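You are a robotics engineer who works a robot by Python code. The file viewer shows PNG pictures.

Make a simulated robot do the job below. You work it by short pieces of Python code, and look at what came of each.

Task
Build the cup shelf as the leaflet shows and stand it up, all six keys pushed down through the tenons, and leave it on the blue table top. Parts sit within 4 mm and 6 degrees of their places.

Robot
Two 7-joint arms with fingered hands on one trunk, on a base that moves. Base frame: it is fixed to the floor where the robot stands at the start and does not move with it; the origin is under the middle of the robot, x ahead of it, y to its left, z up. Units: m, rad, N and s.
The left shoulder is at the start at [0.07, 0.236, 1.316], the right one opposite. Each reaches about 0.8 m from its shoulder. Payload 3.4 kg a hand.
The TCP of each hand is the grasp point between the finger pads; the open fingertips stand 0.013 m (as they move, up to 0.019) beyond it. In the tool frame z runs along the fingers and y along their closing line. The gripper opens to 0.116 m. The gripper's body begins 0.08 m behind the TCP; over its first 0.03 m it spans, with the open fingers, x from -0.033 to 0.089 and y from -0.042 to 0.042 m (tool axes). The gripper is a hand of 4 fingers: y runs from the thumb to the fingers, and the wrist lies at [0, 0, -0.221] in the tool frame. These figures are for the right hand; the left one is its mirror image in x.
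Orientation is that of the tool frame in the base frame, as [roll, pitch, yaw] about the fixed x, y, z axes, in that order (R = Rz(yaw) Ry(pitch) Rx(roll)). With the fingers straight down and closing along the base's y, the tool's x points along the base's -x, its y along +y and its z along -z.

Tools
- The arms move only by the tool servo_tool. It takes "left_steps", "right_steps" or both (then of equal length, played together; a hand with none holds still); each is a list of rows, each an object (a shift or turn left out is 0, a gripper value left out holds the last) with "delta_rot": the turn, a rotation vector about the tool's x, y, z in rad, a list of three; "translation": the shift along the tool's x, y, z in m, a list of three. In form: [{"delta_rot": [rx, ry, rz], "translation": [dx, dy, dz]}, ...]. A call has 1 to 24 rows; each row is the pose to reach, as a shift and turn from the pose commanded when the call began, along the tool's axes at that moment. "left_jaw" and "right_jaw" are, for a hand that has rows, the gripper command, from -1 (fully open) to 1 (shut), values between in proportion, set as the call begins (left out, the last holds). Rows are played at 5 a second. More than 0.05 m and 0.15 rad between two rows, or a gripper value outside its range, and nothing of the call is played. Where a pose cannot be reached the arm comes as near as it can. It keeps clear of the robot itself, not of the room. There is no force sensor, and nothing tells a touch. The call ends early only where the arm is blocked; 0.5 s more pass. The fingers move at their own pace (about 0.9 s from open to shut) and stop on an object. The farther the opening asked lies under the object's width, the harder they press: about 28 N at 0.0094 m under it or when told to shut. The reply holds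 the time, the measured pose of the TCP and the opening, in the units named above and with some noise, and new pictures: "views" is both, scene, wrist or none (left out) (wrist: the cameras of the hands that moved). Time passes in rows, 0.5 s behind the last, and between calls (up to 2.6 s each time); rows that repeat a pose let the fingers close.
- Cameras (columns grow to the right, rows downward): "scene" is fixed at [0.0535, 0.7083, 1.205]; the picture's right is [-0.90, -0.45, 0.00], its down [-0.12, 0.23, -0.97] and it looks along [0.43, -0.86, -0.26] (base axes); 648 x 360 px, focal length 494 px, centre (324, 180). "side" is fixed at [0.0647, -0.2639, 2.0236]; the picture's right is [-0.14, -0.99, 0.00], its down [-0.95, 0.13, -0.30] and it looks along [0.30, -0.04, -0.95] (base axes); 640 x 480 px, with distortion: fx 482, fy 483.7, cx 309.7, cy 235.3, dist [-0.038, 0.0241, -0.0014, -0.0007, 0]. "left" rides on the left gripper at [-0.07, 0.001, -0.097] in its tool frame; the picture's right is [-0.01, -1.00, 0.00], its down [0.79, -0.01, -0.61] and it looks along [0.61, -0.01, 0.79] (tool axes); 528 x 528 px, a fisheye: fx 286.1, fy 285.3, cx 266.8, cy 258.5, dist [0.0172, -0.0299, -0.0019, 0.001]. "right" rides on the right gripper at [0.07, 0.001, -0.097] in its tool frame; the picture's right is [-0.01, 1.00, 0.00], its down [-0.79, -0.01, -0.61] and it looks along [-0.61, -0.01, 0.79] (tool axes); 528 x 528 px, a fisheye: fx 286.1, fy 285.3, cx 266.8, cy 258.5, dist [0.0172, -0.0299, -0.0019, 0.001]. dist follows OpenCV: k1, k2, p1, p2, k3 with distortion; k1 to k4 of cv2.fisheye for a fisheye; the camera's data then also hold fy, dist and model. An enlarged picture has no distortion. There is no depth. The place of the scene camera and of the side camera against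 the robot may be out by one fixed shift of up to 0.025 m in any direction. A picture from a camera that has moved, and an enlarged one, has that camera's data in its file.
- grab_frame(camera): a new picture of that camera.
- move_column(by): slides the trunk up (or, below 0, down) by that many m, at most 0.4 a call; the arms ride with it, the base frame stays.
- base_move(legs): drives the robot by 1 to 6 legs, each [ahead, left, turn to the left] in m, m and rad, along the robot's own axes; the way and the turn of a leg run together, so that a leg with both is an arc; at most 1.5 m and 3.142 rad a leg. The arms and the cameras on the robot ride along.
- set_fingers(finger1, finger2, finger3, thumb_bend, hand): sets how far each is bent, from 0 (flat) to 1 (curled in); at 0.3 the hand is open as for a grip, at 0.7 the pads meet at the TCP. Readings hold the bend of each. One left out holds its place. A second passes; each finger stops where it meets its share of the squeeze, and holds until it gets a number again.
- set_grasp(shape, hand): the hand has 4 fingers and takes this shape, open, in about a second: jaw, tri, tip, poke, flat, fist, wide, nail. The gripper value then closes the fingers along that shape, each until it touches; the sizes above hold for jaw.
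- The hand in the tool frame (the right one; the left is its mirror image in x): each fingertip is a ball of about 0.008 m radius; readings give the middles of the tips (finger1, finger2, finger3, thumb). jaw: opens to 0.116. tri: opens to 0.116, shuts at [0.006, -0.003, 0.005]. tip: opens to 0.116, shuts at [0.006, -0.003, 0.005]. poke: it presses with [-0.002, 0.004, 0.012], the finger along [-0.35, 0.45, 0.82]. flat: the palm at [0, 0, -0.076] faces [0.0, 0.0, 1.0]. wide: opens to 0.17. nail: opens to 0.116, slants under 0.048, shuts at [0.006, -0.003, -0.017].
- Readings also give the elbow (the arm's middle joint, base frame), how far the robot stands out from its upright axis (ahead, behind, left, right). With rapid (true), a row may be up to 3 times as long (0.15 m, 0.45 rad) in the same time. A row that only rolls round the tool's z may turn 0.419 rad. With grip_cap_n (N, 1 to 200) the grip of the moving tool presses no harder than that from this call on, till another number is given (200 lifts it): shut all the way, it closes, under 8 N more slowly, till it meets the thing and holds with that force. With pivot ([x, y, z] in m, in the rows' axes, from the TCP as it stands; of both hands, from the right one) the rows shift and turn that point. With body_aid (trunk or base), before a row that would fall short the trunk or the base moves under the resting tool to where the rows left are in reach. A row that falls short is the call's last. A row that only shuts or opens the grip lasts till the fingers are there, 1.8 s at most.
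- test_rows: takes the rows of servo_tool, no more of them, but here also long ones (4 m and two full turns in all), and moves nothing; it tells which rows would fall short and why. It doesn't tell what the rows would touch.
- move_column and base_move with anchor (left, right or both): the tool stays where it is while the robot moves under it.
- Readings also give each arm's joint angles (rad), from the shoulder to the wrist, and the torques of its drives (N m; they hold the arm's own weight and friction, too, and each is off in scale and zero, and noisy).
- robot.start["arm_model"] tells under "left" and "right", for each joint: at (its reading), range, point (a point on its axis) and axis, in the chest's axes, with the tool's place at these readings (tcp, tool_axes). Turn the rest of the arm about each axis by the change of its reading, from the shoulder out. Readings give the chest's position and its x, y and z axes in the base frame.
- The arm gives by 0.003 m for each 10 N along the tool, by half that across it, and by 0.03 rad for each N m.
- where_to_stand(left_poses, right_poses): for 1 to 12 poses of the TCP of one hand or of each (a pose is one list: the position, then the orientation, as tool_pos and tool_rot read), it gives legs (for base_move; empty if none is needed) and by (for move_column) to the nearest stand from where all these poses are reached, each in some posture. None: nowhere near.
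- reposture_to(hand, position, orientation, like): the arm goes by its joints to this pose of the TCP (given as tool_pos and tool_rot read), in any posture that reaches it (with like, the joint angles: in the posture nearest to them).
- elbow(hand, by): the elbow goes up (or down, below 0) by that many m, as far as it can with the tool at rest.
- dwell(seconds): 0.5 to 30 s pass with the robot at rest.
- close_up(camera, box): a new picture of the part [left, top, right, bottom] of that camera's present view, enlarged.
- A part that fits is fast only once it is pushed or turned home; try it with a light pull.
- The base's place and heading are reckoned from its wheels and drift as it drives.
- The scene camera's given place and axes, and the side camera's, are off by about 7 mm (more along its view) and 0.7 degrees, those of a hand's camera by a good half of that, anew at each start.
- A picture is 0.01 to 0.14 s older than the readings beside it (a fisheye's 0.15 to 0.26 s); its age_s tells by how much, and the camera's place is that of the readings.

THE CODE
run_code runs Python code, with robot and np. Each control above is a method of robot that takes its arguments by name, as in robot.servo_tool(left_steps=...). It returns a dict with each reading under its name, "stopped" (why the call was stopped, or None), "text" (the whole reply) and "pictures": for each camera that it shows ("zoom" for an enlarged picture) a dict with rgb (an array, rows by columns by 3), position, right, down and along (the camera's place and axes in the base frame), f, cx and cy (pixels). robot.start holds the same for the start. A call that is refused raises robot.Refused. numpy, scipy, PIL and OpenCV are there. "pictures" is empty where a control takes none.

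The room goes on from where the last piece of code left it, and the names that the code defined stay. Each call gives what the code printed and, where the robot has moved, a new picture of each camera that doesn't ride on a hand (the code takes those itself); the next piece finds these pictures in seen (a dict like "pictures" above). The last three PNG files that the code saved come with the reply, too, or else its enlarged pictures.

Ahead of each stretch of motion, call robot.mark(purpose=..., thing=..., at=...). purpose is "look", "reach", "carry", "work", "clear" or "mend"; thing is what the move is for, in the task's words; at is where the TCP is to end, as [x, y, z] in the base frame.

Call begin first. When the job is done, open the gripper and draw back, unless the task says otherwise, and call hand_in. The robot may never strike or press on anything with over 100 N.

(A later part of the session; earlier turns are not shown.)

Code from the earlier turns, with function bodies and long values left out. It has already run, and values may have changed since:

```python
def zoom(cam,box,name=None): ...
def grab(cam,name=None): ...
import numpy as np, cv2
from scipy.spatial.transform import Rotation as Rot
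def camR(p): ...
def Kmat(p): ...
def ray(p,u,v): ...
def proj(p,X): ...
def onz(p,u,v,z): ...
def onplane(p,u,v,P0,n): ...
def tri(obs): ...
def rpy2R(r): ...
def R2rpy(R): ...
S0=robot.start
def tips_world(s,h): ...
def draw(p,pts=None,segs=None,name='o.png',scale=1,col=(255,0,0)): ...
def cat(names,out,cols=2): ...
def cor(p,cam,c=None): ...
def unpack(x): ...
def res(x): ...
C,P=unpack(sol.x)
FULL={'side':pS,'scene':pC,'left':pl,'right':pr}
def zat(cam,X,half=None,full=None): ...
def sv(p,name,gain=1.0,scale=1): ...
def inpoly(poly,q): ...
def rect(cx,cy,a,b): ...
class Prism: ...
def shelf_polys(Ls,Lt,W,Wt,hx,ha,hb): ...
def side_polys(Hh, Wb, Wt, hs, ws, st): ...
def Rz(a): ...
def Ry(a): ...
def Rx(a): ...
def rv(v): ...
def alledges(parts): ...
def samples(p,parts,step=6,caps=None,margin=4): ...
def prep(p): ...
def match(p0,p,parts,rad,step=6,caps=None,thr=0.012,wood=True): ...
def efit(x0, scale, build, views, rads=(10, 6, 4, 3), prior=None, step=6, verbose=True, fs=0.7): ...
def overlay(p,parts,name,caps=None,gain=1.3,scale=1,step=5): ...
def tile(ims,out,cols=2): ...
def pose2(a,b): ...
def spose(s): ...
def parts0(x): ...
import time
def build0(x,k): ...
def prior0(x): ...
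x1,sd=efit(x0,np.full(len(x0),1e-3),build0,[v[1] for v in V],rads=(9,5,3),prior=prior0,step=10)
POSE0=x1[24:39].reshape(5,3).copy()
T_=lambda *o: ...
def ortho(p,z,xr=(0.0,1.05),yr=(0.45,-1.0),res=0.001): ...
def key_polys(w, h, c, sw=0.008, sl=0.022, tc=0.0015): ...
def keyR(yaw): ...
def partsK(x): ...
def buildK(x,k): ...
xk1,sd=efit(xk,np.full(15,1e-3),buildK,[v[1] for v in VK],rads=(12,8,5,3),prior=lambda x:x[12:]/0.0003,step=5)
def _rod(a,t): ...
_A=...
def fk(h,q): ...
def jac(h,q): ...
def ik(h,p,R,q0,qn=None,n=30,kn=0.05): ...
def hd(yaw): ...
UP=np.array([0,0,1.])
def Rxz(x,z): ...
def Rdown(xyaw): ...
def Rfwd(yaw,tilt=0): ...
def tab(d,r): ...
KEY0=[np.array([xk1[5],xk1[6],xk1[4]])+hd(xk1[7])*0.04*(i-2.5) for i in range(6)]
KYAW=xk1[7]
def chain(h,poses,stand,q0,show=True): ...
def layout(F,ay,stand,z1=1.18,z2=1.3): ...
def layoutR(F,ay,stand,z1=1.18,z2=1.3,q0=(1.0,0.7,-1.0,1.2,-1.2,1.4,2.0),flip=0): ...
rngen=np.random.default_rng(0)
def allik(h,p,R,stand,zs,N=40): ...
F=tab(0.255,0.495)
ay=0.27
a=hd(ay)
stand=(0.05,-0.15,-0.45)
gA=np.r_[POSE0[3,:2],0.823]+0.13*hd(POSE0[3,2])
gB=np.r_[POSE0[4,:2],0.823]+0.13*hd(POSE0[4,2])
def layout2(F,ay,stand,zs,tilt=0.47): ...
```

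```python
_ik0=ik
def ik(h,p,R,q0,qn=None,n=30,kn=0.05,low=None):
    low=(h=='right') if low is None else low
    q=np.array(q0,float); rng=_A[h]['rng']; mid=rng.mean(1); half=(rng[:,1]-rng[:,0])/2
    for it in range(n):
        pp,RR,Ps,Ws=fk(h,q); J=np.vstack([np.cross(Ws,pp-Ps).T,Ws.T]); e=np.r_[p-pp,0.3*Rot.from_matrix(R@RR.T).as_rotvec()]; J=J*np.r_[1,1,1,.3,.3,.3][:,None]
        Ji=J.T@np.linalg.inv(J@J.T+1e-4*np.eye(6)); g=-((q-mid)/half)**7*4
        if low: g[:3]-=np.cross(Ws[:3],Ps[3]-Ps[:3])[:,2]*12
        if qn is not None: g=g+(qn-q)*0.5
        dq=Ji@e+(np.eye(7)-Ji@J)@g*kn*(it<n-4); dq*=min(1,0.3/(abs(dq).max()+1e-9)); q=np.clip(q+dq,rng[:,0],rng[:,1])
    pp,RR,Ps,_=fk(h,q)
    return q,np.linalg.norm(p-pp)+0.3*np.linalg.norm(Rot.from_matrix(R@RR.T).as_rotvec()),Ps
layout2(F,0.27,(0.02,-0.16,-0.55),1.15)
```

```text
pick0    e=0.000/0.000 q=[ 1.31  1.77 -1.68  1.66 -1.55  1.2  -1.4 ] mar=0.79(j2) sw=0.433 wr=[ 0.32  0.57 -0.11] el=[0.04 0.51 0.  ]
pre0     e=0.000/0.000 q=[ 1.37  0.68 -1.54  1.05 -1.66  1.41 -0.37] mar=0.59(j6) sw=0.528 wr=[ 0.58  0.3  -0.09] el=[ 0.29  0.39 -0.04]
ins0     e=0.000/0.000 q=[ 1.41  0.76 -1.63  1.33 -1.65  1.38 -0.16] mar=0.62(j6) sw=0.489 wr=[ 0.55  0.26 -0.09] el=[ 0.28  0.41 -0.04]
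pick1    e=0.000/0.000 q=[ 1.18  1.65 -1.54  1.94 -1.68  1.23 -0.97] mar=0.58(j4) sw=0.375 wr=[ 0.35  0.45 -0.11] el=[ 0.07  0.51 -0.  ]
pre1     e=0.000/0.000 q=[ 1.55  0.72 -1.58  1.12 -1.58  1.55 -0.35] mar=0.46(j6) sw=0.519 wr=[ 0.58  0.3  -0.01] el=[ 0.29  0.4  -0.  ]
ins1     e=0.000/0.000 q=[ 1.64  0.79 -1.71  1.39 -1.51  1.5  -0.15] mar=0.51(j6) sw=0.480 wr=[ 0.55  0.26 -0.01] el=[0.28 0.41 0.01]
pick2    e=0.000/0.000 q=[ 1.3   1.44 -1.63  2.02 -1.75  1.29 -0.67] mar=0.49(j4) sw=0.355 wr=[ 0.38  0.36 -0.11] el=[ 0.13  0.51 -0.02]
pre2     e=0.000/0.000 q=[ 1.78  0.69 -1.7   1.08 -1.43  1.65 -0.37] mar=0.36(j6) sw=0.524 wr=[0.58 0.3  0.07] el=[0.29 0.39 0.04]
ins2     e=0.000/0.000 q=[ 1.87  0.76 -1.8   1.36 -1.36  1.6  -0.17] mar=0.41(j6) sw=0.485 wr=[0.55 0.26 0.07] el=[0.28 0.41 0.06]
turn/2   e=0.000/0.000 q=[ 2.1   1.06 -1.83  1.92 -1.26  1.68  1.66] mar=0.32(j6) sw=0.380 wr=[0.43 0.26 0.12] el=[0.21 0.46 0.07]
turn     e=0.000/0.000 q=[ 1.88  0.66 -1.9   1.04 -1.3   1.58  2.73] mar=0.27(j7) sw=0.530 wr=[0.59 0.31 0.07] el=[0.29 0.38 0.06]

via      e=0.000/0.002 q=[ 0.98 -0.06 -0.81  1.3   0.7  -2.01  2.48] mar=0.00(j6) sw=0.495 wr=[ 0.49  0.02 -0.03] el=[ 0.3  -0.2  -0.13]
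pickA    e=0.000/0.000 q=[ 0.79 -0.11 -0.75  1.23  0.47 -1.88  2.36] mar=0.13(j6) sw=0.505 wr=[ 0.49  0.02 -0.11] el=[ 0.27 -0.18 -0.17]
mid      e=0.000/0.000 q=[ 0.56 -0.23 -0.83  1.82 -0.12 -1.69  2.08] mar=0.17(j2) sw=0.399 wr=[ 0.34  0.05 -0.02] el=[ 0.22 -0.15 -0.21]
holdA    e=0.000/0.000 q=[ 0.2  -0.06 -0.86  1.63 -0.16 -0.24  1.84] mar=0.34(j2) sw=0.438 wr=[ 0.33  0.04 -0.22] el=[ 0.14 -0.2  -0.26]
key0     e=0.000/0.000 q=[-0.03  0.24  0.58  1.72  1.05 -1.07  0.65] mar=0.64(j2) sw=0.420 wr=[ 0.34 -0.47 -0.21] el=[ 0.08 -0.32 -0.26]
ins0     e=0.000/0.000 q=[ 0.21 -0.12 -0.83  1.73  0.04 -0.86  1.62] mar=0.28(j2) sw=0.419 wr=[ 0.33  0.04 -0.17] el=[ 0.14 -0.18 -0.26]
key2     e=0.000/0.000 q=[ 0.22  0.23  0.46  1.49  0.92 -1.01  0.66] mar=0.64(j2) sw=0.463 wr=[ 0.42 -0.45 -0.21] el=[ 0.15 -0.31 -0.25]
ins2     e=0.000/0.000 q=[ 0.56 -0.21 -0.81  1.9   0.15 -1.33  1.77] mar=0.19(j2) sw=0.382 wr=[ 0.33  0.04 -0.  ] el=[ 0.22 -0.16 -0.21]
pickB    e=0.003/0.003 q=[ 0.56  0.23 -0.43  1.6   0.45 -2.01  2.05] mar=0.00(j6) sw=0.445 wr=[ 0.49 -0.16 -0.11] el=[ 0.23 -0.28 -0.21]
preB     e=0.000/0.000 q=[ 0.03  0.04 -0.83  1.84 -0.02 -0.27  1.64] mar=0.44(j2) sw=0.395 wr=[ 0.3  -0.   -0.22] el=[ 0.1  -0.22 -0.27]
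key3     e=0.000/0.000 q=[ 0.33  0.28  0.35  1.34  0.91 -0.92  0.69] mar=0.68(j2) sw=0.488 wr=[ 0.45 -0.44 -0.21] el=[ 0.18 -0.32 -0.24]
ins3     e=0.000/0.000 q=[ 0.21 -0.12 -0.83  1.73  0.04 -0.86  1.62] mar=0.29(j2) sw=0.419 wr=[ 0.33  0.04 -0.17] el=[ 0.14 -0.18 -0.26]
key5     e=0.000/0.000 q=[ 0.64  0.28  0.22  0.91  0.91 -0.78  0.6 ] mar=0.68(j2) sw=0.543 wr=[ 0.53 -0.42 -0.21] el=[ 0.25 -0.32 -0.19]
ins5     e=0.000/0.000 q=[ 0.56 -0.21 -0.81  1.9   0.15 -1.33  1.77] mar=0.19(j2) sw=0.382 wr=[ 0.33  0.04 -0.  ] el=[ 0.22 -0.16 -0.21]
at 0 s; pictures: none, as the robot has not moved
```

```python
src4=r'''
CMD={}; LAST={}; LOG=[]
def meas(r,h): return np.array(r[h+'_tool_pos'],float),rpy2R(r[h+'_tool_rot'])
def rlog(R): return Rot.from_matrix(R).as_rotvec()
def note(r,hands=('left','right'),quiet=False):
    LAST.update({k:v for k,v in r.items() if k!='pictures'}); LOG.append(({k:v for k,v in r.items() if k not in('pictures','text')},{h:(c[0].copy(),c[1].copy()) for h,c in CMD.items()}))
    if r.get('stopped'): print('STOPPED:',r['stopped'])
    if quiet: return
    for h in hands:
        p,R=meas(r,h); s=f"t={r['time']:.1f} {h} p={np.round(p,4)} open={r[h+'_opening']:.4f}"
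        if h in CMD: s+=f" err_mm={np.round((p-CMD[h][0])*1000,1)} err_mrad={np.round(rlog(R@CMD[h][1].T)*1000,0)}"
        print(s,'q=',np.round(r[h+'_joint angles'],2))
def sync(r,hands=('left','right')):
    for h in hands: CMD[h]=meas(r,h)
def smooth_path(start,wps,v=0.04,w=0.12,blend=0.04,vend=None,acc=0.012,n=None):
    # poses through the waypoints, corners rounded, eased in and out
    ps=[start]+list(wps); dense=[]; L=[]
    seg=[max(np.linalg.norm(b[0]-a[0]),np.linalg.norm(rlog(b[1]@a[1].T))*v/w,1e-6) for a,b in zip(ps,ps[1:])]
    def mix(a,b,s): return a[0]+s*(b[0]-a[0]),rv(rlog(b[1]@a[1].T)*s)@a[1]
    bl=np.broadcast_to(blend,(max(len(ps)-2,1),))
    cut=[0]+[min(bl[i],seg[i]*(0.8 if i==0 else 0.5),seg[i+1]*(0.8 if i==len(seg)-2 else 0.5)) for i in range(len(seg)-1)]+[0]
    for i in range(len(seg)):
        s0,s1=cut[i]/seg[i],1-cut[i+1]/seg[i]
        dense+=[mix(ps[i],ps[i+1],s) for s in np.linspace(s0,s1,25)]
        if i<len(seg)-1:
            A=dense[-1]; B=mix(ps[i+1],ps[i+2],cut[i+1]/seg[i+1])
            dense+=[mix(mix(A,ps[i+1],s),mix(ps[i+1],B,s),s) for s in np.linspace(0,1,17)[1:-1]]
    d=np.r_[0,np.cumsum([max(np.linalg.norm(b[0]-a[0]),np.linalg.norm(rlog(b[1]@a[1].T))*v/w,1e-9) for a,b in zip(dense,dense[1:])])]
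    T=d[-1]; ss=np.linspace(0,T,600); sm=(ss[1:]+ss[:-1])/2
    vel=np.minimum(v,np.minimum(np.sqrt(2*acc*sm+(acc/2)**2),np.sqrt(2*acc*(T-sm)*(1 if vend is None else vend)+(acc/3)**2)))
    tt=np.r_[0,np.cumsum(np.diff(ss)/vel)]; N=n or max(1,int(np.ceil(tt[-1]-0.05))); out=[]
    for s in np.interp(np.linspace(0,tt[-1],N+1)[1:],tt,ss):
        i=min(max(np.searchsorted(d,s)-1,0),len(dense)-2); out.append(mix(dense[i],dense[i+1],min(1,(s-d[i])/(d[i+1]-d[i]))))
    out[-1]=(np.array(ps[-1][0],float),ps[-1][1]); return out
def rows_of(h,poses,start=None):
    p0,R0=start or CMD[h]
    return [dict(translation=[float(x) for x in R0.T@(p-p0)],delta_rot=[float(x) for x in rlog(R0.T@R)]) for p,R in poses]
def play(left=None,right=None,quiet=False,**kw):
    P={h:list(x) for h,x in (('left',left),('right',right)) if x is not None}; n=max(len(x) for x in P.values())
    for x in P.values(): x+=[x[-1]]*(n-len(x))
    for i in range(0,n,24):
        a={h+'_steps':rows_of(h,x[i:i+24]) for h,x in P.items()}
        r=robot.servo_tool(**a,**kw)
        for h,x in P.items(): CMD[h]=(x[i:i+24][-1][0].copy(),x[i:i+24][-1][1].copy())
        note(r,tuple(P),quiet)
        if r.get('stopped'): print(r['text'][:600]); break
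    return r
def go(h,wps,jaw=None,hold=0,v=0.04,w=0.12,blend=0.04,vend=None,acc=0.012,**kw):
    ps=smooth_path(CMD[h],wps,v,w,blend,vend,acc); ps+=[ps[-1]]*hold
    if jaw is not None: kw[h+'_jaw']=jaw
    return play(**{h:ps},**kw)
def test(h,poses):
    r=robot.test_rows(**{h+'_steps':rows_of(h,poses)}); print(r['text']); return r
def mark(purpose,thing,at): robot.mark(purpose=purpose,thing=thing,at=[float(x) for x in at])
def jaw_for(opening): return float(np.clip(1-2*opening/0.116,-1,1))
'''
open('mot.py','w').write(src4); exec(src4)
sync(S0); LAST.update({k:v for k,v in S0.items() if k!='pictures'})
for _ in range(3):
    r=robot.grab_frame(camera='left'); print(r['pictures']['left']['position'],r['pictures']['left']['along'],list(r.keys()))
stand=np.array([0.03,-0.17,-0.48]); b0=np.array(S0['robot x, y, heading']); th=stand[2]-b0[2]
dxy=Rz(-b0[2])[:2,:2]@(stand[:2]-b0[:2]); Vm=np.array([[np.sin(th),-(1-np.cos(th))],[1-np.cos(th),np.sin(th)]])/th
leg=np.linalg.solve(Vm,dxy); print(leg,th)
mark('reach','side panel and shelves',gA+[0,0,0.27])
r=robot.base_move(legs=[[float(leg[0]),float(leg[1]),float(th)]]); print(r['text'])
note(r,quiet=True); sync(r)
print({a:b for a,b in r['pictures']['scene'].items() if a!='rgb'})
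```

```text
[ 0.5934 -0.0044  1.3059] [-0.608  -0.0034 -0.7939] ['stopped', 'text', 'taken', 'pictures']
[ 0.5934 -0.0044  1.3059] [-0.608  -0.0034 -0.7939] ['stopped', 'text', 'taken', 'pictures']
[ 0.5934 -0.0044  1.3059] [-0.608  -0.0034 -0.7939] ['stopped', 'text', 'taken', 'pictures']
[ 0.069  -0.1626] -0.484
time: 2.6
left_tool_pos: [0.4823, -0.4329, 1.2082]
left_tool_rot: [-3.141, -0.004, 2.639]
left_opening: 0.1158
left_shape: jaw
left_bend: [0.3, 0.3, 0.3, 0.3]
left_fingertips: [[-0.0189, 0.0661, 0.005], [0.0191, 0.0659, 0.0056], [0.0187, -0.0659, 0.0044], [-0.0193, -0.0658, 0.0045]]
left_joint angles: [1.607, 0.063, -1.215, 1.089, -1.709, 1.904, -0.56]
left_joint torques: [15.46, -0.65, 5.45, 0.41, -0.2, -0.14, -0.01]
left_elbow: [0.4374, -0.1445, 1.335]
right_tool_pos: [-0.1898, -0.7336, 1.0327]
right_tool_rot: [-3.141, -0.001, 2.639]
right_opening: 0.116
right_shape: jaw
right_bend: [0.3, 0.3, 0.3, 0.3]
right_fingertips: [[0.0191, 0.0661, 0.0047], [-0.0191, 0.0664, 0.0054], [-0.019, -0.0665, 0.0046], [0.0189, -0.0661, 0.0045]]
right_joint angles: [1.496, 0.475, 1.763, 2.007, 1.698, 1.457, -0.927]
right_joint torques: [4.51, 1.36, -5.79, 0.58, -0.02, -0.06, 0.05]
right_elbow: [0.1, -0.6615, 1.2927]
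trunk travel left (down, up): [-0.823, 0.117]
robot x, y, heading: [0.0255, -0.1774, -0.508]
stands out: [0.62, 0.263, 0.299, 0.667]
chest position: [0.0258, -0.1788, 1.3155]
chest axes: [[0.8764, -0.4816, -0.0024], [0.4816, 0.8764, 0.0008], [0.0017, -0.0018, 1.0]]
{'position': array([0.0534, 0.7083, 1.205 ]), 'right': array([-0.8952, -0.4457,  0.    ]), 'down': array([-0.1152,  0.2315, -0.966 ]), 'along': array([ 0.4305, -0.8648, -0.2586]), 'f': 494.5, 'cx': 324.0, 'cy': 180.0, 'age_s': 0.028}
at 3 s; pictures: scene, side
```

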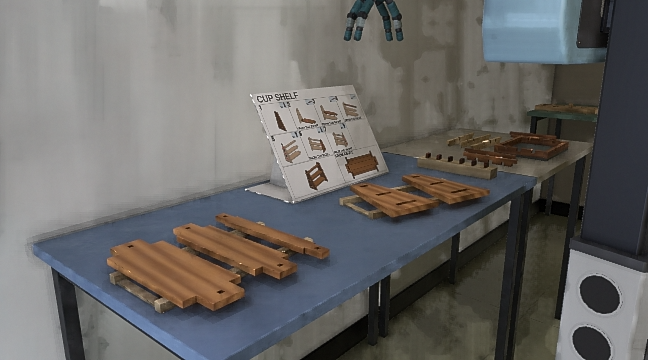

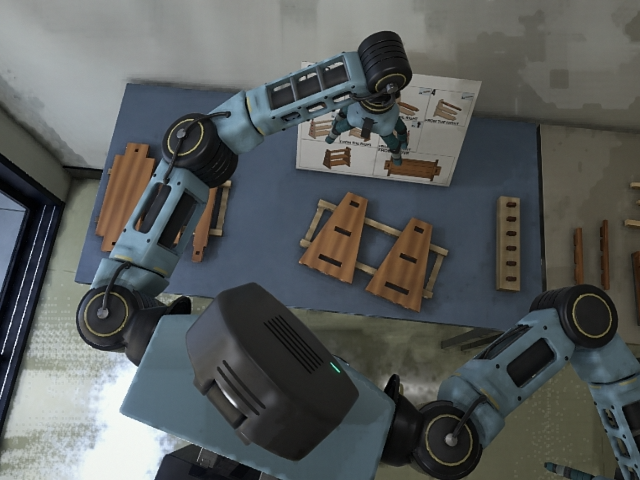

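```python
src5=r'''
SH=[dict(W=0.1098,Wt=0.0598,h=0.034),dict(W=0.0798,Wt=0.0438,h=0.118),dict(W=0.0338,Wt=0.0239,h=0.200)]
def mk_shelf(i): return Prism(shelf_polys(0.2299,0.3098,SH[i]['W'],SH[i]['Wt'],0.1339,0.009,0.009),0.0115,np.eye(3),np.zeros(3))
def mk_side(): return Prism(side_polys(0.2259,0.1438,0.0559,[0.034,0.118,0.200],[0.061,0.0449,0.0249],0.0128),0.0135,np.eye(3),np.zeros(3))
def placed(q,R,t,fit=True): return Prism(q.polys,q.T,R,t,fit)
def pfit(x0,scale,protos,posefn,views,rads=(10,6,4,3),prior=None,step=6,verbose=True,fs=0.7,thr=0.012,iters=6):
    # posefn(x,k)->(list of (R,t) or None for each proto, corrected picture, caps)
    x=np.array(x0,float); scale=np.broadcast_to(np.asarray(scale,float),x.shape)
    EL=[q.edges() for q in protos]
    for rad in rads:
        M=[]
        for k,p0 in enumerate(views):
            poses,p,caps=posefn(x,k); ids=[j for j,o in enumerate(poses) if o is not None]
            parts=[placed(protos[j],*poses[j],fit=protos[j].fit) for j in ids]; ids=[j for j in ids if protos[j].fit]
            m=match(p0,p,parts,rad,step,caps,thr)
            if m is not None and len(m['idx']):
                E=np.concatenate([EL[j] for j in ids]); own=np.concatenate([np.full(len(EL[j]),j) for j in ids]); i=m['idx']
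                m['X']=E[i,0]+m['fr'][:,None]*(E[i,1]-E[i,0]); m['own']=own[i]; m['grp']=[(j,m['own']==j) for j in np.unique(m['own'])]
            else: m=None
            M.append(m)
        def res(xx):
            r=[]
            for k,m in enumerate(M):
                if m is None: continue
                poses,p,_=posefn(xx,k); X=np.empty_like(m['X'])
                for j,s in m['grp']: X[s]=m['X'][s]@poses[j][0].T+poses[j][1]
                r.append(((proj(p,X)-m['uv'])*m['n']).sum(1)*m['w'])
            return np.concatenate(r)
        pr=(lambda xx:np.atleast_1d(prior(xx))) if prior is not None else (lambda xx:(xx-np.array(x0))/scale/300)
        r=res(x); pv=pr(x); J=np.empty((len(r),len(x))); Jp=np.empty((len(pv),len(x)))
        for i in range(len(x)):
            e=np.zeros(len(x)); e[i]=scale[i]*0.01; J[:,i]=(res(x+e)-r)/0.01; Jp[:,i]=(pr(x+e)-pv)/0.01
        f=max(fs,rad/4); y=np.zeros(len(x))
        for it in range(iters*3):
            w=1/(1+((r+J@y)/f)**2); A=J.T@(J*w[:,None])+Jp.T@Jp; y=-np.linalg.solve(A,J.T@(w*r)+Jp.T@pv)
        x=x+y*scale
    r=res(x); sd=np.sqrt(np.diag(np.linalg.inv(A)))*scale
    if verbose:
        o=0; s=''
        for m in M:
            n=0 if m is None else len(m['idx']); s+=f"[{n} {np.median(abs(r[o:o+n])) if n else 0:.2f}]"; o+=n
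        print('fit',s,'inl',round(float(np.mean(abs(r)<1.5)),2))
    return x,sd
def show(protos,posefn,x,views,ks,name,cols=2,gain=1.3,scale=1):
    ims=[]
    for k in ks:
        poses,p,caps=posefn(x,k); ims.append(overlay(p,[placed(q,*o,fit=q.fit) for q,o in zip(protos,poses) if o is not None],None,caps,gain,scale))
    tile(ims,name,cols)
def hand_caps(s,h,r=0.012):
    p,R=meas(s,h); out=[]
    for t in np.array(s[h+'_fingertips']):
        sg=np.sign(t[1]) if abs(t[1])>0.004 else 1
        mid=np.array([t[0],t[1]+sg*0.002,t[2]-0.042]); base=np.array([np.sign(t[0])*0.019,sg*0.03,-0.085])
        out+=[(p+R@t,p+R@mid,r),(p+R@mid,p+R@base,r+0.003)]
    return out
'''
open('fit2.py','w').write(src5); exec(src5)
PROT=[mk_shelf(0),mk_shelf(1),mk_shelf(2),mk_side(),mk_side()]
Z1=x1[12]
WP=[(Rz(POSE0[i,2]),np.r_[POSE0[i,:2],Z1 if i<3 else Z1+0.001]) for i in range(5)]   # in the room's (start) frame
S1=dict(LAST)
pl1=grab('left'); FULL['left']=pl1; pr1=grab('right')
zl=[zat('left',(P['At']+P['Ab'])/2,half=70),zat('left',(P['Bt']+P['Bb'])/2,half=70),zat('left',KEY0[2],half=60)]
tile([overlay(cor(z,'left'),[placed(q,*o) for q,o in zip(PROT,WP)]+partsK(xk1),None) for z in [pl1]+zl],'o.png')
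print(pl1['position'],LAST['left_tool_pos'])
```

```text
[ 0.5435 -0.4672  1.3059] [0.4823, -0.4329, 1.2082]
at 3 s; pictures: o.png
```

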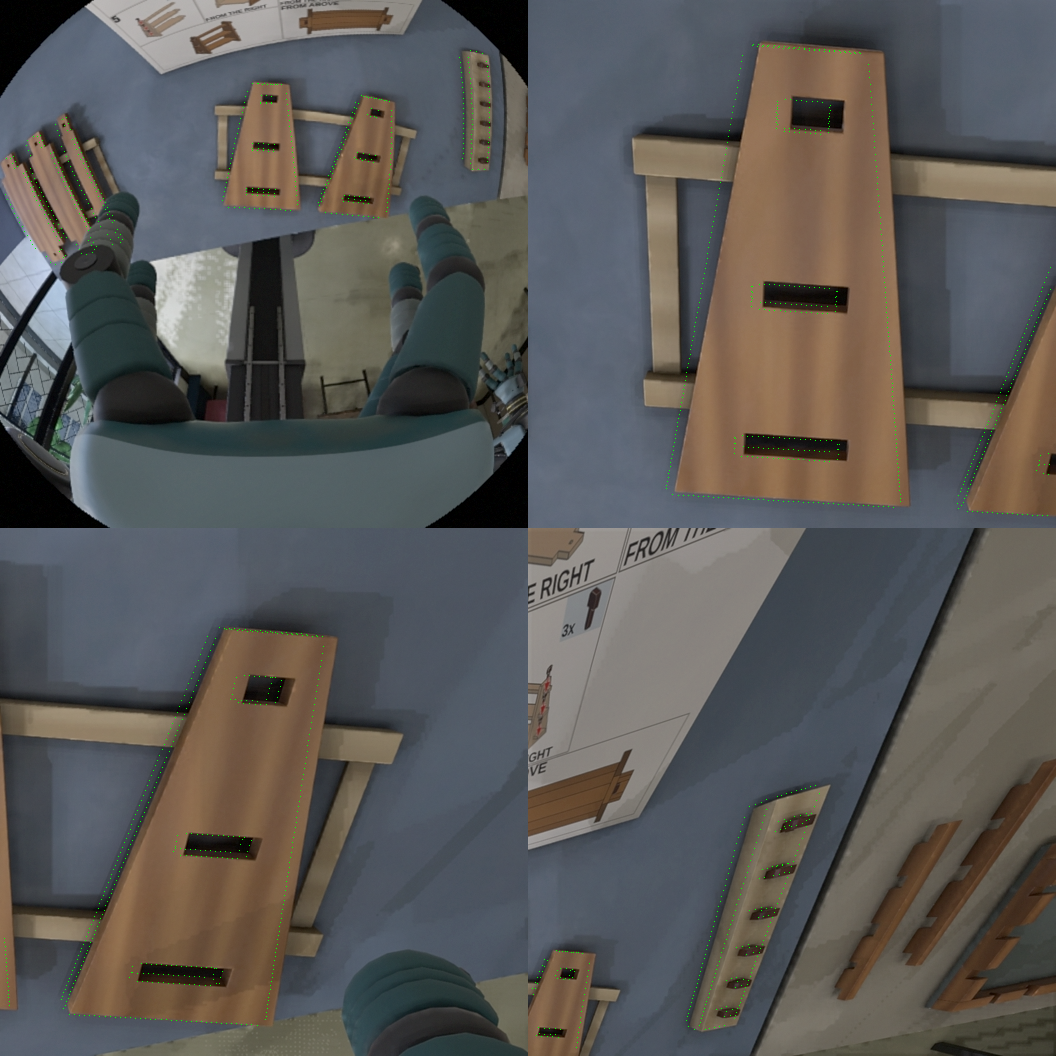

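```python
KP=partsK(xk1); KPROT=[Prism(q.polys,q.T,np.eye(3),np.zeros(3)) for q in KP]; KWP=[(q.R,q.t) for q in KP]
ALLP=PROT+KPROT; ALLW=WP+KWP
PIV=np.array([0.45,-0.3,0.82])
def Wtf(w):  # room -> reported frame
    R=rv(w[:3]); return R,PIV-R@PIV+w[3:]
def toRep(w,o): R,t=Wtf(w); return R@o[0],R@o[1]+t
views=zl+[pl1]
def posefn(x,k): return [toRep(x,o) for o in ALLW],cor(views[k],'left'),hand_caps(S1,'left')
w0=np.array([0,0,0,-0.003,-0.005,0])
t=time.time()
Wv,sd=pfit(w0,1e-3,ALLP,posefn,views,rads=(10,6,3,3),prior=lambda x:x/np.array([0.001,0.001,0.03,0.02,0.02,0.0005]))
print(time.time()-t,Wv,sd)
show(ALLP,posefn,Wv,views,[0,2],'o.png')
REP=[toRep(Wv,o) for o in ALLW]
def yaw_of(R): return np.arctan2(R[1,0],R[0,0])
GX=0.03
def shelf_grip(i): R,t=REP[i]; return t-GX*R[:,0],Rdown(yaw_of(R)+np.pi)
HG=0.13
def side_grip(i): R,t=REP[i]; return t+HG*R[:,0],Rdown(yaw_of(R))
pL,RL=shelf_grip(0); pA,RA=side_grip(3); print(pL,pA)
DZ=0.166
ps=smooth_path(CMD['left'],[(pL+UP*(0.085+DZ),RL)]); print(len(ps)); test('left',ps);
```

```text
fit [456 0.21][405 0.17][220 0.26][354 0.62] inl 0.93
3.26358699798584 [-0.0017  0.0009 -0.0059 -0.0014 -0.0061  0.0001] [0.0004 0.0007 0.0002 0.0001 0.     0.0001]
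[0.5924 0.1561 0.8209] [ 0.4464 -0.4107  0.8229]
18
every row is in reach
left fingertips at the last pose, as now bent (base frame): [[0.627, 0.215, 1.068], [0.59, 0.225, 1.068], [0.556, 0.098, 1.068], [0.593, 0.088, 1.068]]
at 3 s; pictures: scene, side, o.png
```

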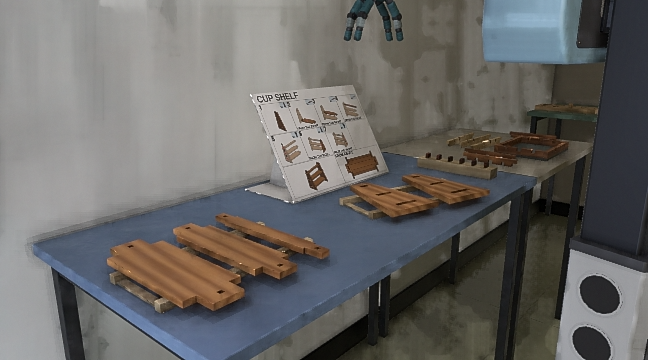

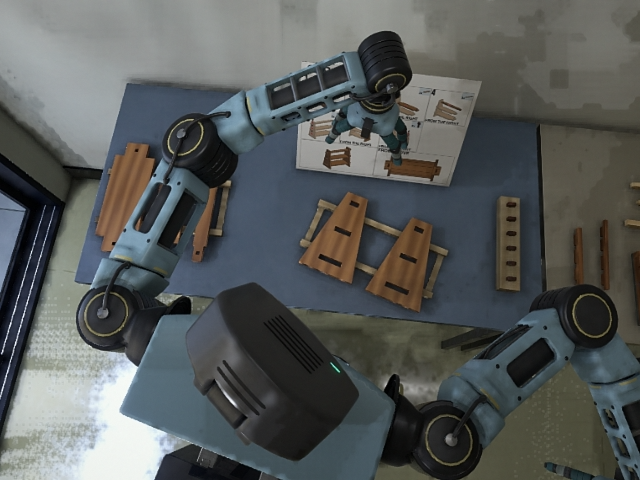

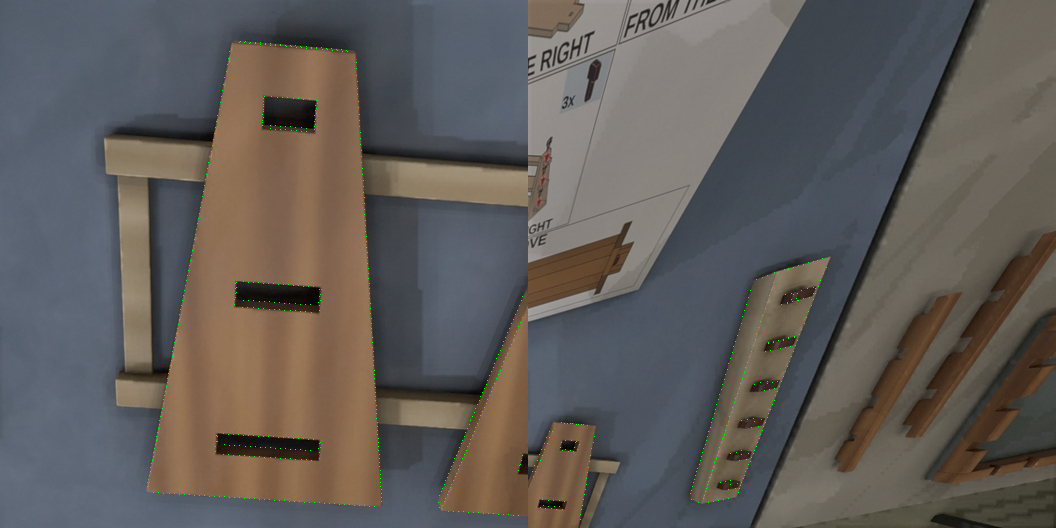

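```python
CALV=[('left',z,dict(S1),list(range(len(ALLP)))) for z in zl]   # calibration views of this stand
GX=0.028; pL,RL=shelf_grip(0)
mark('reach','bottom shelf',pL+UP*(0.085+DZ))
r=go('left',[(pL+UP*(0.085+DZ),RL)])
print(r['text'])
def chest(s): return np.array(s['chest position']),Rot.from_matrix(np.array(s['chest axes']).T).as_matrix()
cp,cR_=chest(LAST)
pT=pA+UP*(0.085+DZ)
q,e,Ps=ik('right',cR_.T@(pT-cp),cR_.T@RA,[1.0,0.2,-1.1,1.4,1.0,-1.76,2.65],low=False,kn=0.0); print(q,e,Ps[3])
q0=np.array(LAST['right_joint angles'])
for s in np.linspace(0,1,9):
    p,R,Ps,_=fk('right',q0+s*(q-q0)); print(np.round(cp+cR_@p,2),'el',np.round(cp+cR_@Ps[3],2),'wr',np.round(cp+cR_@Ps[5],2))
qA=q
```

```text
t=7.2 left p=[0.5936 0.1571 1.0741] open=0.1158 err_mm=[-0.7  1.6  2.2] err_mrad=[-1. -3. -1.] q= [ 1.32  1.8  -1.43  1.7  -1.53  1.46 -1.43]
time: 7.2
left_tool_pos: [0.5936, 0.1571, 1.0741]
left_tool_rot: [3.142, 0.003, 2.878]
left_opening: 0.1158
left_shape: jaw
left_bend: [0.3, 0.3, 0.3, 0.3]
left_fingertips: [[-0.0189, 0.0661, 0.005], [0.0191, 0.0659, 0.0056], [0.0187, -0.0659, 0.0044], [-0.0193, -0.0658, 0.0045]]
left_joint angles: [1.323, 1.798, -1.429, 1.702, -1.531, 1.461, -1.426]
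left_joint torques: [4.34, 3.44, 7.13, 0.06, -0.12, 0.01, 0.04]
left_elbow: [0.3032, 0.2506, 1.3272]
right_tool_pos: [-0.1897, -0.7332, 1.0328]
right_tool_rot: [-3.141, -0.001, 2.639]
right_opening: 0.116
right_shape: jaw
right_bend: [0.3, 0.3, 0.3, 0.3]
right_fingertips: [[0.0191, 0.0661, 0.0047], [-0.0191, 0.0664, 0.0054], [-0.019, -0.0665, 0.0046], [0.0189, -0.0661, 0.0045]]
right_joint angles: [1.496, 0.473, 1.761, 2.004, 1.696, 1.457, -0.92]
right_joint torques: [4.89, 0.87, -6.01, 0.78, 0.01, -0.02, 0.01]
right_elbow: [0.1017, -0.6629, 1.2911]
left joints allow a turn about the tool's z of: [1.571, -4.363]
trunk travel left (down, up): [-0.823, 0.117]
robot x, y, heading: [0.0255, -0.1774, -0.508]
stands out: [0.433, 0.263, 0.647, 0.666]
chest position: [0.0266, -0.1778, 1.3137]
chest axes: [[0.8764, -0.4816, -0.0013], [0.4816, 0.8764, -0.0003], [0.0013, -0.0004, 1.0]]
[ 1.1268  0.1386 -1.0545  1.4255  1.0424 -1.9043  2.7046] 4.1580434372634313e-16 [ 0.3208 -0.2471 -0.1037]
[-0.19 -0.73  1.03] el [ 0.1  -0.66  1.29] wr [-0.19 -0.73  1.25]
[-0.31 -0.81  1.2 ] el [ 0.11 -0.65  1.29] wr [-0.16 -0.76  1.36]
[-0.3  -0.86  1.45] el [ 0.12 -0.64  1.29] wr [-0.09 -0.77  1.46]
[-0.12 -0.85  1.68] el [ 0.14 -0.63  1.28] wr [ 0.01 -0.76  1.53]
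[ 0.15 -0.75  1.78] el [ 0.15 -0.62  1.27] wr [ 0.13 -0.72  1.56]
[ 0.4  -0.6   1.71] el [ 0.17 -0.6   1.26] wr [ 0.25 -0.65  1.55]
[ 0.55 -0.47  1.49] el [ 0.18 -0.59  1.25] wr [ 0.35 -0.57  1.5 ]
[ 0.55 -0.4   1.25] el [ 0.19 -0.57  1.23] wr [ 0.42 -0.49  1.41]
[ 0.45 -0.41  1.07] el [ 0.19 -0.55  1.21] wr [ 0.45 -0.41  1.3 ]
at 7 s; pictures: scene, side
```

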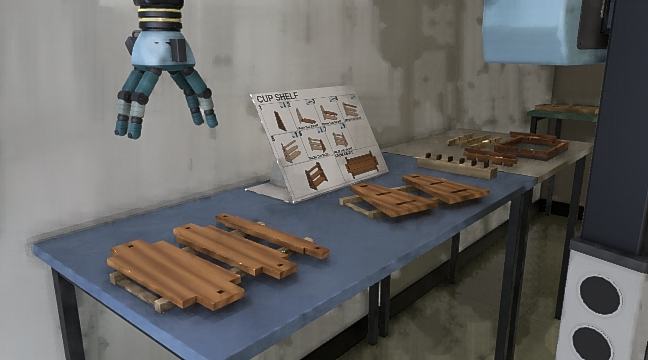

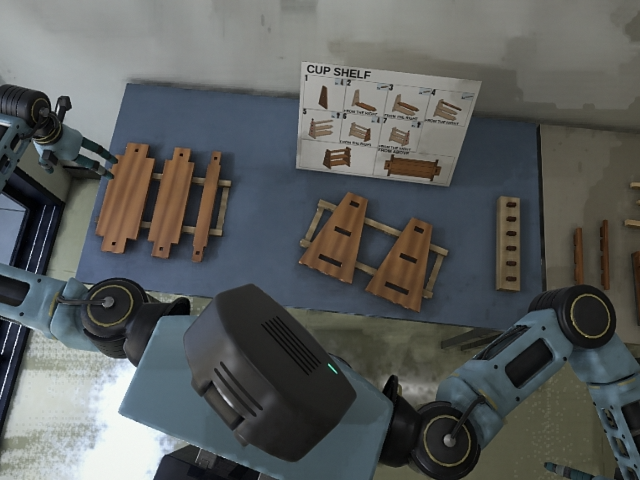

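```python
def collect(cam,targets,halves,ids=None):
    p=grab(cam); FULL[cam]=p; out=[]
    for X,hf in zip(targets,halves): out.append(zat(cam,X,half=hf))
    if ids is not None:
        for z in out: CALV.append((cam,z,dict(LAST),ids))
    return p,out
pl2,zl2=collect('left',[REP[0][1],REP[1][1]-0.06*REP[1][0][:,0],REP[3][1]],[110,70,50],list(range(len(ALLP))))
mark('reach','first side panel',pT)
try:
    r=robot.reposture_to(hand='right',position=[float(x) for x in pT],orientation=[float(x) for x in R2rpy(RA)],like=[float(x) for x in qA])
    CMD['right']=(pT.copy(),RA.copy()); note(r); print(r['text'][:300])
except robot.Refused as e: print('refused',e)
```

```text
refused it found no way there; nothing moved
at 7 s; pictures: scene, side, 086_zoom.png, 087_zoom.png, 088_zoom.png
```

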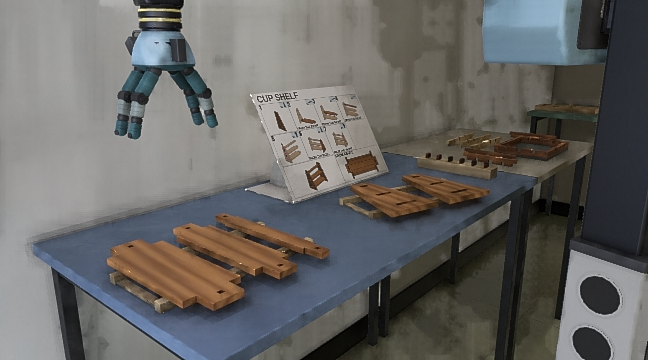

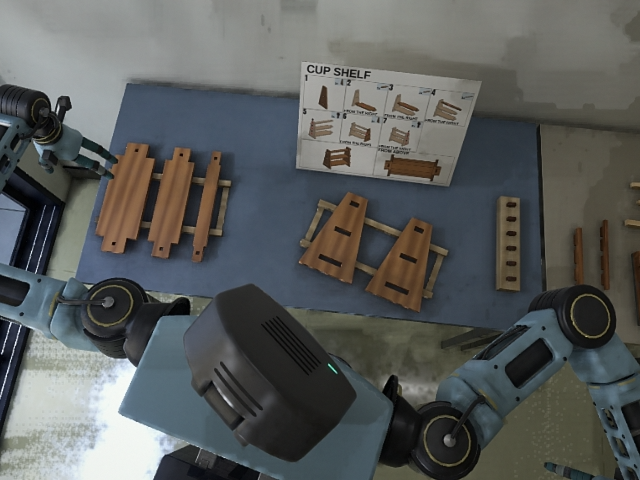

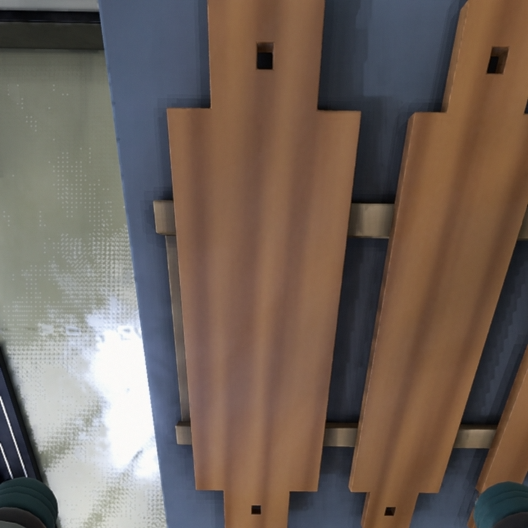

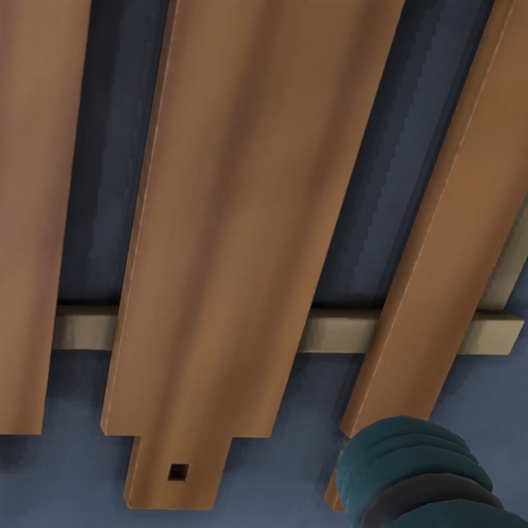

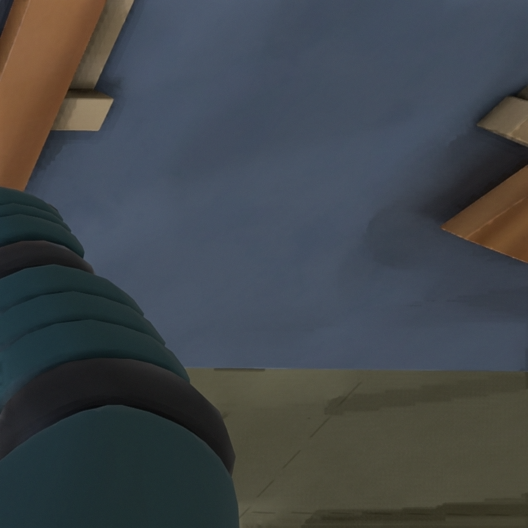

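```python
from scipy.optimize import minimize
def leginfo(qa,qb,n=13):
    T=[];El=[];Wr=[]
    for s in np.linspace(0,1,n):
        p,R,Ps,_=fk('right',qa+s*(qb-qa)); T.append(p); El.append(Ps[3]); Wr.append(Ps[5])
    T=np.array(T); a,b=T[0],T[-1]; u=b-a; t=np.clip((T-a)@u/(u@u),0,1)
    dev=np.linalg.norm(T-(a+t[:,None]*u),axis=1).max(); sink=min(a[2],b[2])-T[:,2].min()
    return dev,sink,np.linalg.norm(np.diff(T,axis=0),axis=1).sum(),T,np.array(El),np.array(Wr)
rng_=_A['right']['rng']
def cost(qm):
    d1,s1,l1,T1,E1,W1=leginfo(q0,qm); d2,s2,l2,T2,E2,W2=leginfo(qm,qA)
    c=l1+l2+0.05*(np.linalg.norm(qm-q0)+np.linalg.norm(qm-qA))
    c+=200*(max(0,d1-0.16)**2+max(0,d2-0.16)**2+4*max(0,s1-0.03)**2+4*max(0,s2-0.03)**2)
    c+=200*max(0,-0.36-min(T1[:,2].min(),T2[:,2].min()))**2+200*max(0,max(E1[:,1].max(),E2[:,1].max())+0.24)**2+5*max(0,qm[5]+0.5)**2
    return c
best=[]
for k in range(6):
    g=np.array([rngen.uniform(-0.3,0.6),rngen.uniform(0.1,0.6),rngen.uniform(-0.3,1),rngen.uniform(1.2,2),rngen.uniform(0,1.7),rngen.uniform(-1.5,-0.5),rngen.uniform(0,2)])
    s=minimize(cost,g,method='L-BFGS-B',bounds=[(a+0.15,b-0.15) for a,b in rng_],options=dict(maxiter=40)); best.append((s.fun,s.x))
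best.sort(key=lambda b:b[0])
for f,qm in best[:3]: print(round(f,3),qm,leginfo(q0,qm)[:3],leginfo(qm,qA)[:3])
qm=best[0][1]
for qa,qb in((q0,qm),(qm,qA)):
    _,_,_,T,E,W=leginfo(qa,qb,7)
    for a,b,c in zip(T,E,W): print(np.round(cp+cR_@a,2),'el',np.round(cp+cR_@b,2),'wr',np.round(cp+cR_@c,2))
```

```text
2.042 [-0.6871 -0.0464  1.547   1.706   2.7123 -1.029   0.8446] (np.float64(0.16388283787425978), np.float64(0.0), np.float64(0.563731624318109)) (np.float64(0.16560534849675967), np.float64(0.0), np.float64(1.0650419810248242))
2.042 [-0.6887 -0.0564  1.5447  1.7176  2.7123 -1.0194  0.8964] (np.float64(0.1638480093582346), np.float64(0.0), np.float64(0.5617163393957928)) (np.float64(0.16534913677027227), np.float64(0.0), np.float64(1.0678141703363133))
2.042 [-0.693  -0.0806  1.5474  1.741   2.7123 -1.0092  0.7403] (np.float64(0.16363612487541318), np.float64(0.0), np.float64(0.5559885979203558)) (np.float64(0.16520776907409307), np.float64(0.0), np.float64(1.0739715374603431))
[-0.19 -0.73  1.03] el [ 0.1  -0.66  1.29] wr [-0.19 -0.73  1.25]
[-0.32 -0.78  1.08] el [ 0.1  -0.63  1.21] wr [-0.18 -0.75  1.25]
[-0.37 -0.83  1.16] el [ 0.07 -0.59  1.13] wr [-0.17 -0.76  1.22]
[-0.34 -0.89  1.22] el [ 0.02 -0.54  1.07] wr [-0.18 -0.75  1.17]
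[-0.28 -0.9   1.23] el [-0.05 -0.48  1.05] wr [-0.21 -0.72  1.13]
[-0.24 -0.87  1.21] el [-0.12 -0.41  1.06] wr [-0.26 -0.68  1.1 ]
[-0.22 -0.79  1.19] el [-0.19 -0.35  1.1 ] wr [-0.33 -0.62  1.1 ]
[-0.22 -0.79  1.19] el [-0.19 -0.35  1.1 ] wr [-0.33 -0.62  1.1 ]
[ 0.03 -0.79  1.09] el [-0.12 -0.39  1.06] wr [-0.14 -0.69  1.  ]
[ 0.27 -0.7   1.11] el [-0.04 -0.43  1.04] wr [ 0.08 -0.72  1.01]
[ 0.41 -0.53  1.16] el [ 0.04 -0.47  1.05] wr [ 0.26 -0.68  1.09]
[ 0.45 -0.39  1.16] el [ 0.11 -0.51  1.09] wr [ 0.38 -0.6   1.2 ]
[ 0.44 -0.34  1.11] el [ 0.16 -0.53  1.15] wr [ 0.43 -0.49  1.27]
[ 0.45 -0.41  1.07] el [ 0.19 -0.55  1.21] wr [ 0.45 -0.41  1.3 ]
at 7 s; pictures: none, as the robot has not moved
```

```python
from scipy.interpolate import CubicSpline
def jpath(qs,n):
    cs=CubicSpline(np.linspace(0,1,len(qs)),np.array(qs),bc_type='natural'); out=[]
    for s in np.linspace(0,1,n):
        q=cs(s); p,R,Ps,_=fk('right',q); out.append((cp+cR_@p,cR_@R,cp+cR_@Ps[3],cp+cR_@Ps[5],q))
    return out
def jcost(x):
    o=jpath([q0,x[:7],x[7:],qA],19); c=0
    for a,b in zip(o,o[1:]): c+=(np.linalg.norm(a[0]-b[0])**2+0.1*np.linalg.norm(rlog(a[1]@b[1].T))**2+0.02*np.linalg.norm(a[4]-b[4])**2)*18
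    for a in o:
        c+=300*max(0,0.95-a[0][2])**2+300*max(0,0.97-a[3][2])**2+300*max(0,(cR_.T@(a[2]-cp))[1]+0.25)**2
        c+=30*(np.maximum(0,rng_[:,0]+0.25-a[4])**2+np.maximum(0,a[4]-rng_[:,1]+0.25)**2).sum()*(a is not o[-1])
    return c
g=np.r_[q0*2/3+qA/3,q0/3+qA*2/3]; g[0]=0.3; g[7]=0.3
s=minimize(jcost,g,method='L-BFGS-B',options=dict(maxiter=40)); print(s.fun,s.x)
JP=jpath([q0,s.x[:7],s.x[7:],qA],15)
for a in JP: print(np.round(a[0],2),'z',np.round(a[1][:,2],2),'x',np.round(a[1][:,0],2),'el',np.round(a[2],2),np.round(a[4],2))
print(sum(np.linalg.norm(rlog(a[1]@b[1].T)) for a,b in zip(JP,JP[1:])),sum(np.linalg.norm(a[0]-b[0]) for a,b in zip(JP,JP[1:])))
Frep=Wtf(Wv)[0]@F+Wtf(Wv)[1]; Frep[2]=0
ps=[(a[0],a[1]) for a in JP[1:]]+[((pT+Frep)/2*[1,1,0]+UP*(0.97+DZ),Rfwd(-0.2,0.8)),(Frep+UP*(0.93+DZ),Rfwd(ay))]
test('right',ps);
```

```text
4.7213713763799054 [ 1.0246 -0.0511  1.513   0.9022  1.2268  0.4328  0.4074  0.5452  0.188   0.374   1.0763  0.4154 -0.9219  1.7384]
[-0.19 -0.73  1.03] z [-0. -0. -1.] x [-0.88  0.48  0.  ] el [ 0.1  -0.66  1.29] [ 1.5   0.47  1.76  2.    1.7   1.46 -0.92]
[-0.15 -0.83  1.02] z [-0.22 -0.03 -0.97] x [-0.93  0.31  0.2 ] el [ 0.14 -0.63  1.27] [ 1.41  0.32  1.75  1.7   1.63  1.26 -0.64]
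[-0.05 -0.92  0.99] z [-0.37 -0.2  -0.91] x [-0.93  0.15  0.34] el [ 0.16 -0.6   1.24] [ 1.32  0.17  1.73  1.42  1.56  1.06 -0.36]
[ 0.06 -0.97  0.97] z [-0.39 -0.44 -0.81] x [-0.91  0.04  0.41] el [ 0.17 -0.57  1.22] [ 1.22  0.05  1.68  1.17  1.46  0.84 -0.08]
[ 0.15 -0.99  0.95] z [-0.29 -0.68 -0.67] x [-0.9  -0.04  0.43] el [ 0.18 -0.55  1.19] [ 1.11 -0.03  1.6   0.98  1.34  0.6   0.21]
[ 0.23 -1.    0.95] z [-0.1  -0.87 -0.48] x [-0.88 -0.15  0.45] el [ 0.17 -0.54  1.16] [ 0.98 -0.05  1.46  0.88  1.16  0.34  0.51]
[ 0.28 -1.01  0.97] z [ 0.19 -0.94 -0.3 ] x [-0.8  -0.32  0.5 ] el [ 0.15 -0.53  1.14] [ 0.84 -0.03  1.27  0.85  0.95  0.05  0.8 ]
[ 0.33 -0.99  0.97] z [ 0.5  -0.83 -0.26] x [-0.6  -0.55  0.59] el [ 0.12 -0.54  1.12] [ 0.71  0.03  1.03  0.88  0.74 -0.25  1.1 ]
[ 0.37 -0.95  0.96] z [ 0.69 -0.6  -0.4 ] x [-0.28 -0.73  0.62] el [ 0.1  -0.54  1.1 ] [ 0.6   0.11  0.76  0.95  0.55 -0.55  1.39]
[ 0.41 -0.88  0.95] z [ 0.7  -0.38 -0.61] x [ 0.04 -0.83  0.56] el [ 0.08 -0.55  1.1 ] [ 0.55  0.17  0.47  1.05  0.43 -0.83  1.65]
[ 0.45 -0.8   0.96] z [ 0.63 -0.19 -0.76] x [ 0.27 -0.86  0.44] el [ 0.09 -0.55  1.1 ] [ 0.56  0.21  0.17  1.13  0.41 -1.09  1.9 ]
[ 0.49 -0.7   0.99] z [ 0.54 -0.03 -0.84] x [ 0.45 -0.84  0.31] el [ 0.11 -0.55  1.12] [ 0.65  0.22 -0.13  1.22  0.49 -1.32  2.12]
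[ 0.51 -0.58  1.03] z [ 0.41  0.1  -0.91] x [ 0.61 -0.77  0.19] el [ 0.13 -0.55  1.14] [ 0.78  0.2  -0.44  1.29  0.63 -1.53  2.32]
[ 0.5  -0.48  1.06] z [ 0.23  0.13 -0.96] x [ 0.76 -0.65  0.09] el [ 0.16 -0.55  1.17] [ 0.94  0.18 -0.74  1.36  0.82 -1.72  2.52]
[ 0.45 -0.41  1.07] z [ 0. -0. -1.] x [ 0.85 -0.53 -0.  ] el [ 0.19 -0.55  1.21] [ 1.13  0.14 -1.05  1.43  1.04 -1.9   2.7 ]
4.262222310225441 1.3173014361254674
right hand would fall short: row 15 (row 15: joint 6, 7 at its end (1 is at the shoulder); short by 0.103 m and 5.463 rad; another posture of the arm reaches the last pose; with body_aid the robot looks for a place from which the rows are in reach)
right fingertips at the last pose, as now bent (base frame): [[0.553, -0.313, 1.116], [0.553, -0.313, 1.078], [0.518, -0.186, 1.079], [0.518, -0.186, 1.117]]
at 7 s; pictures: scene, side
```

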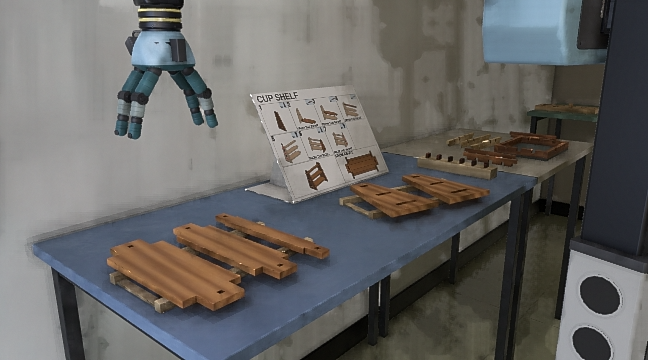

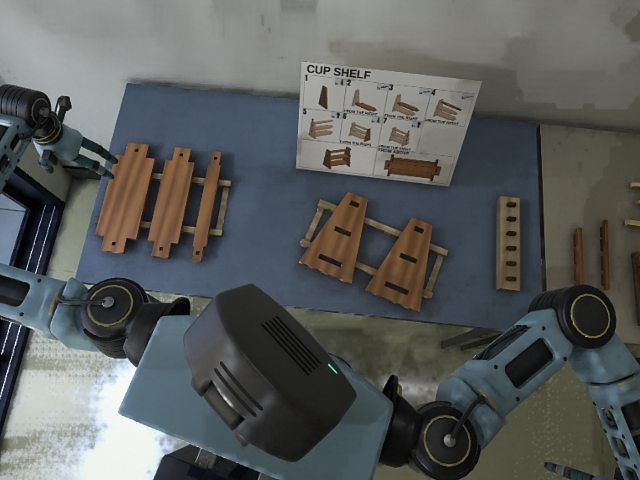

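```python
def rows_of(h,poses,start=None):
    p0,R0=start or CMD[h]; out=[]; prev=np.zeros(3)
    for p,R in poses:
        v=rlog(R0.T@R); n=np.linalg.norm(v)
        if n>1e-6:
            alt=v*(1-2*np.pi/n)
            if np.linalg.norm(alt-prev)<np.linalg.norm(v-prev): v=alt
        prev=v; out.append(dict(translation=[float(x) for x in R0.T@(p-p0)],delta_rot=[float(x) for x in v]))
    return out
aa=hd(ay); KR=[REP[5+i][1] for i in range(6)]; KY=KYAW+Wv[2]
seq=[(a[0],a[1]) for a in JP[2::2]]+[(pA+UP*DZ,RA),((pT+Frep)/2*[1,1,0]+UP*(0.97+DZ),Rfwd(-0.2,0.8)),(Frep+UP*(0.93+DZ),Rfwd(ay)),
 (Frep-0.1*aa+UP*(0.95+DZ),Rfwd(ay,0.2)),(KR[0]+UP*(0.06+DZ),Rfwd(KY,0.47)),(KR[0]+UP*(0.01+DZ),Rfwd(KY,0.47)),(KR[0]+UP*(0.06+DZ),Rfwd(KY,0.47)),(Frep-0.03*aa+UP*(1.04+DZ),Rfwd(ay,0.47))]
test('right',seq);
```

```text
right hand would fall short: row 6, 7, 8, 9, 10, 11, 12, 13, 14, 15 (row 6: the arm would meet the robot's body; short by 0.12 m and 0.279 rad; another posture of the arm reaches the last pose; with body_aid the robot looks for a place from which the rows are in reach)
right fingertips at the last pose, as now bent (base frame): [[0.532, -0.319, 1.222], [0.515, -0.324, 1.188], [0.48, -0.197, 1.188], [0.497, -0.192, 1.222]]
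at 7 s; pictures: scene, side
```

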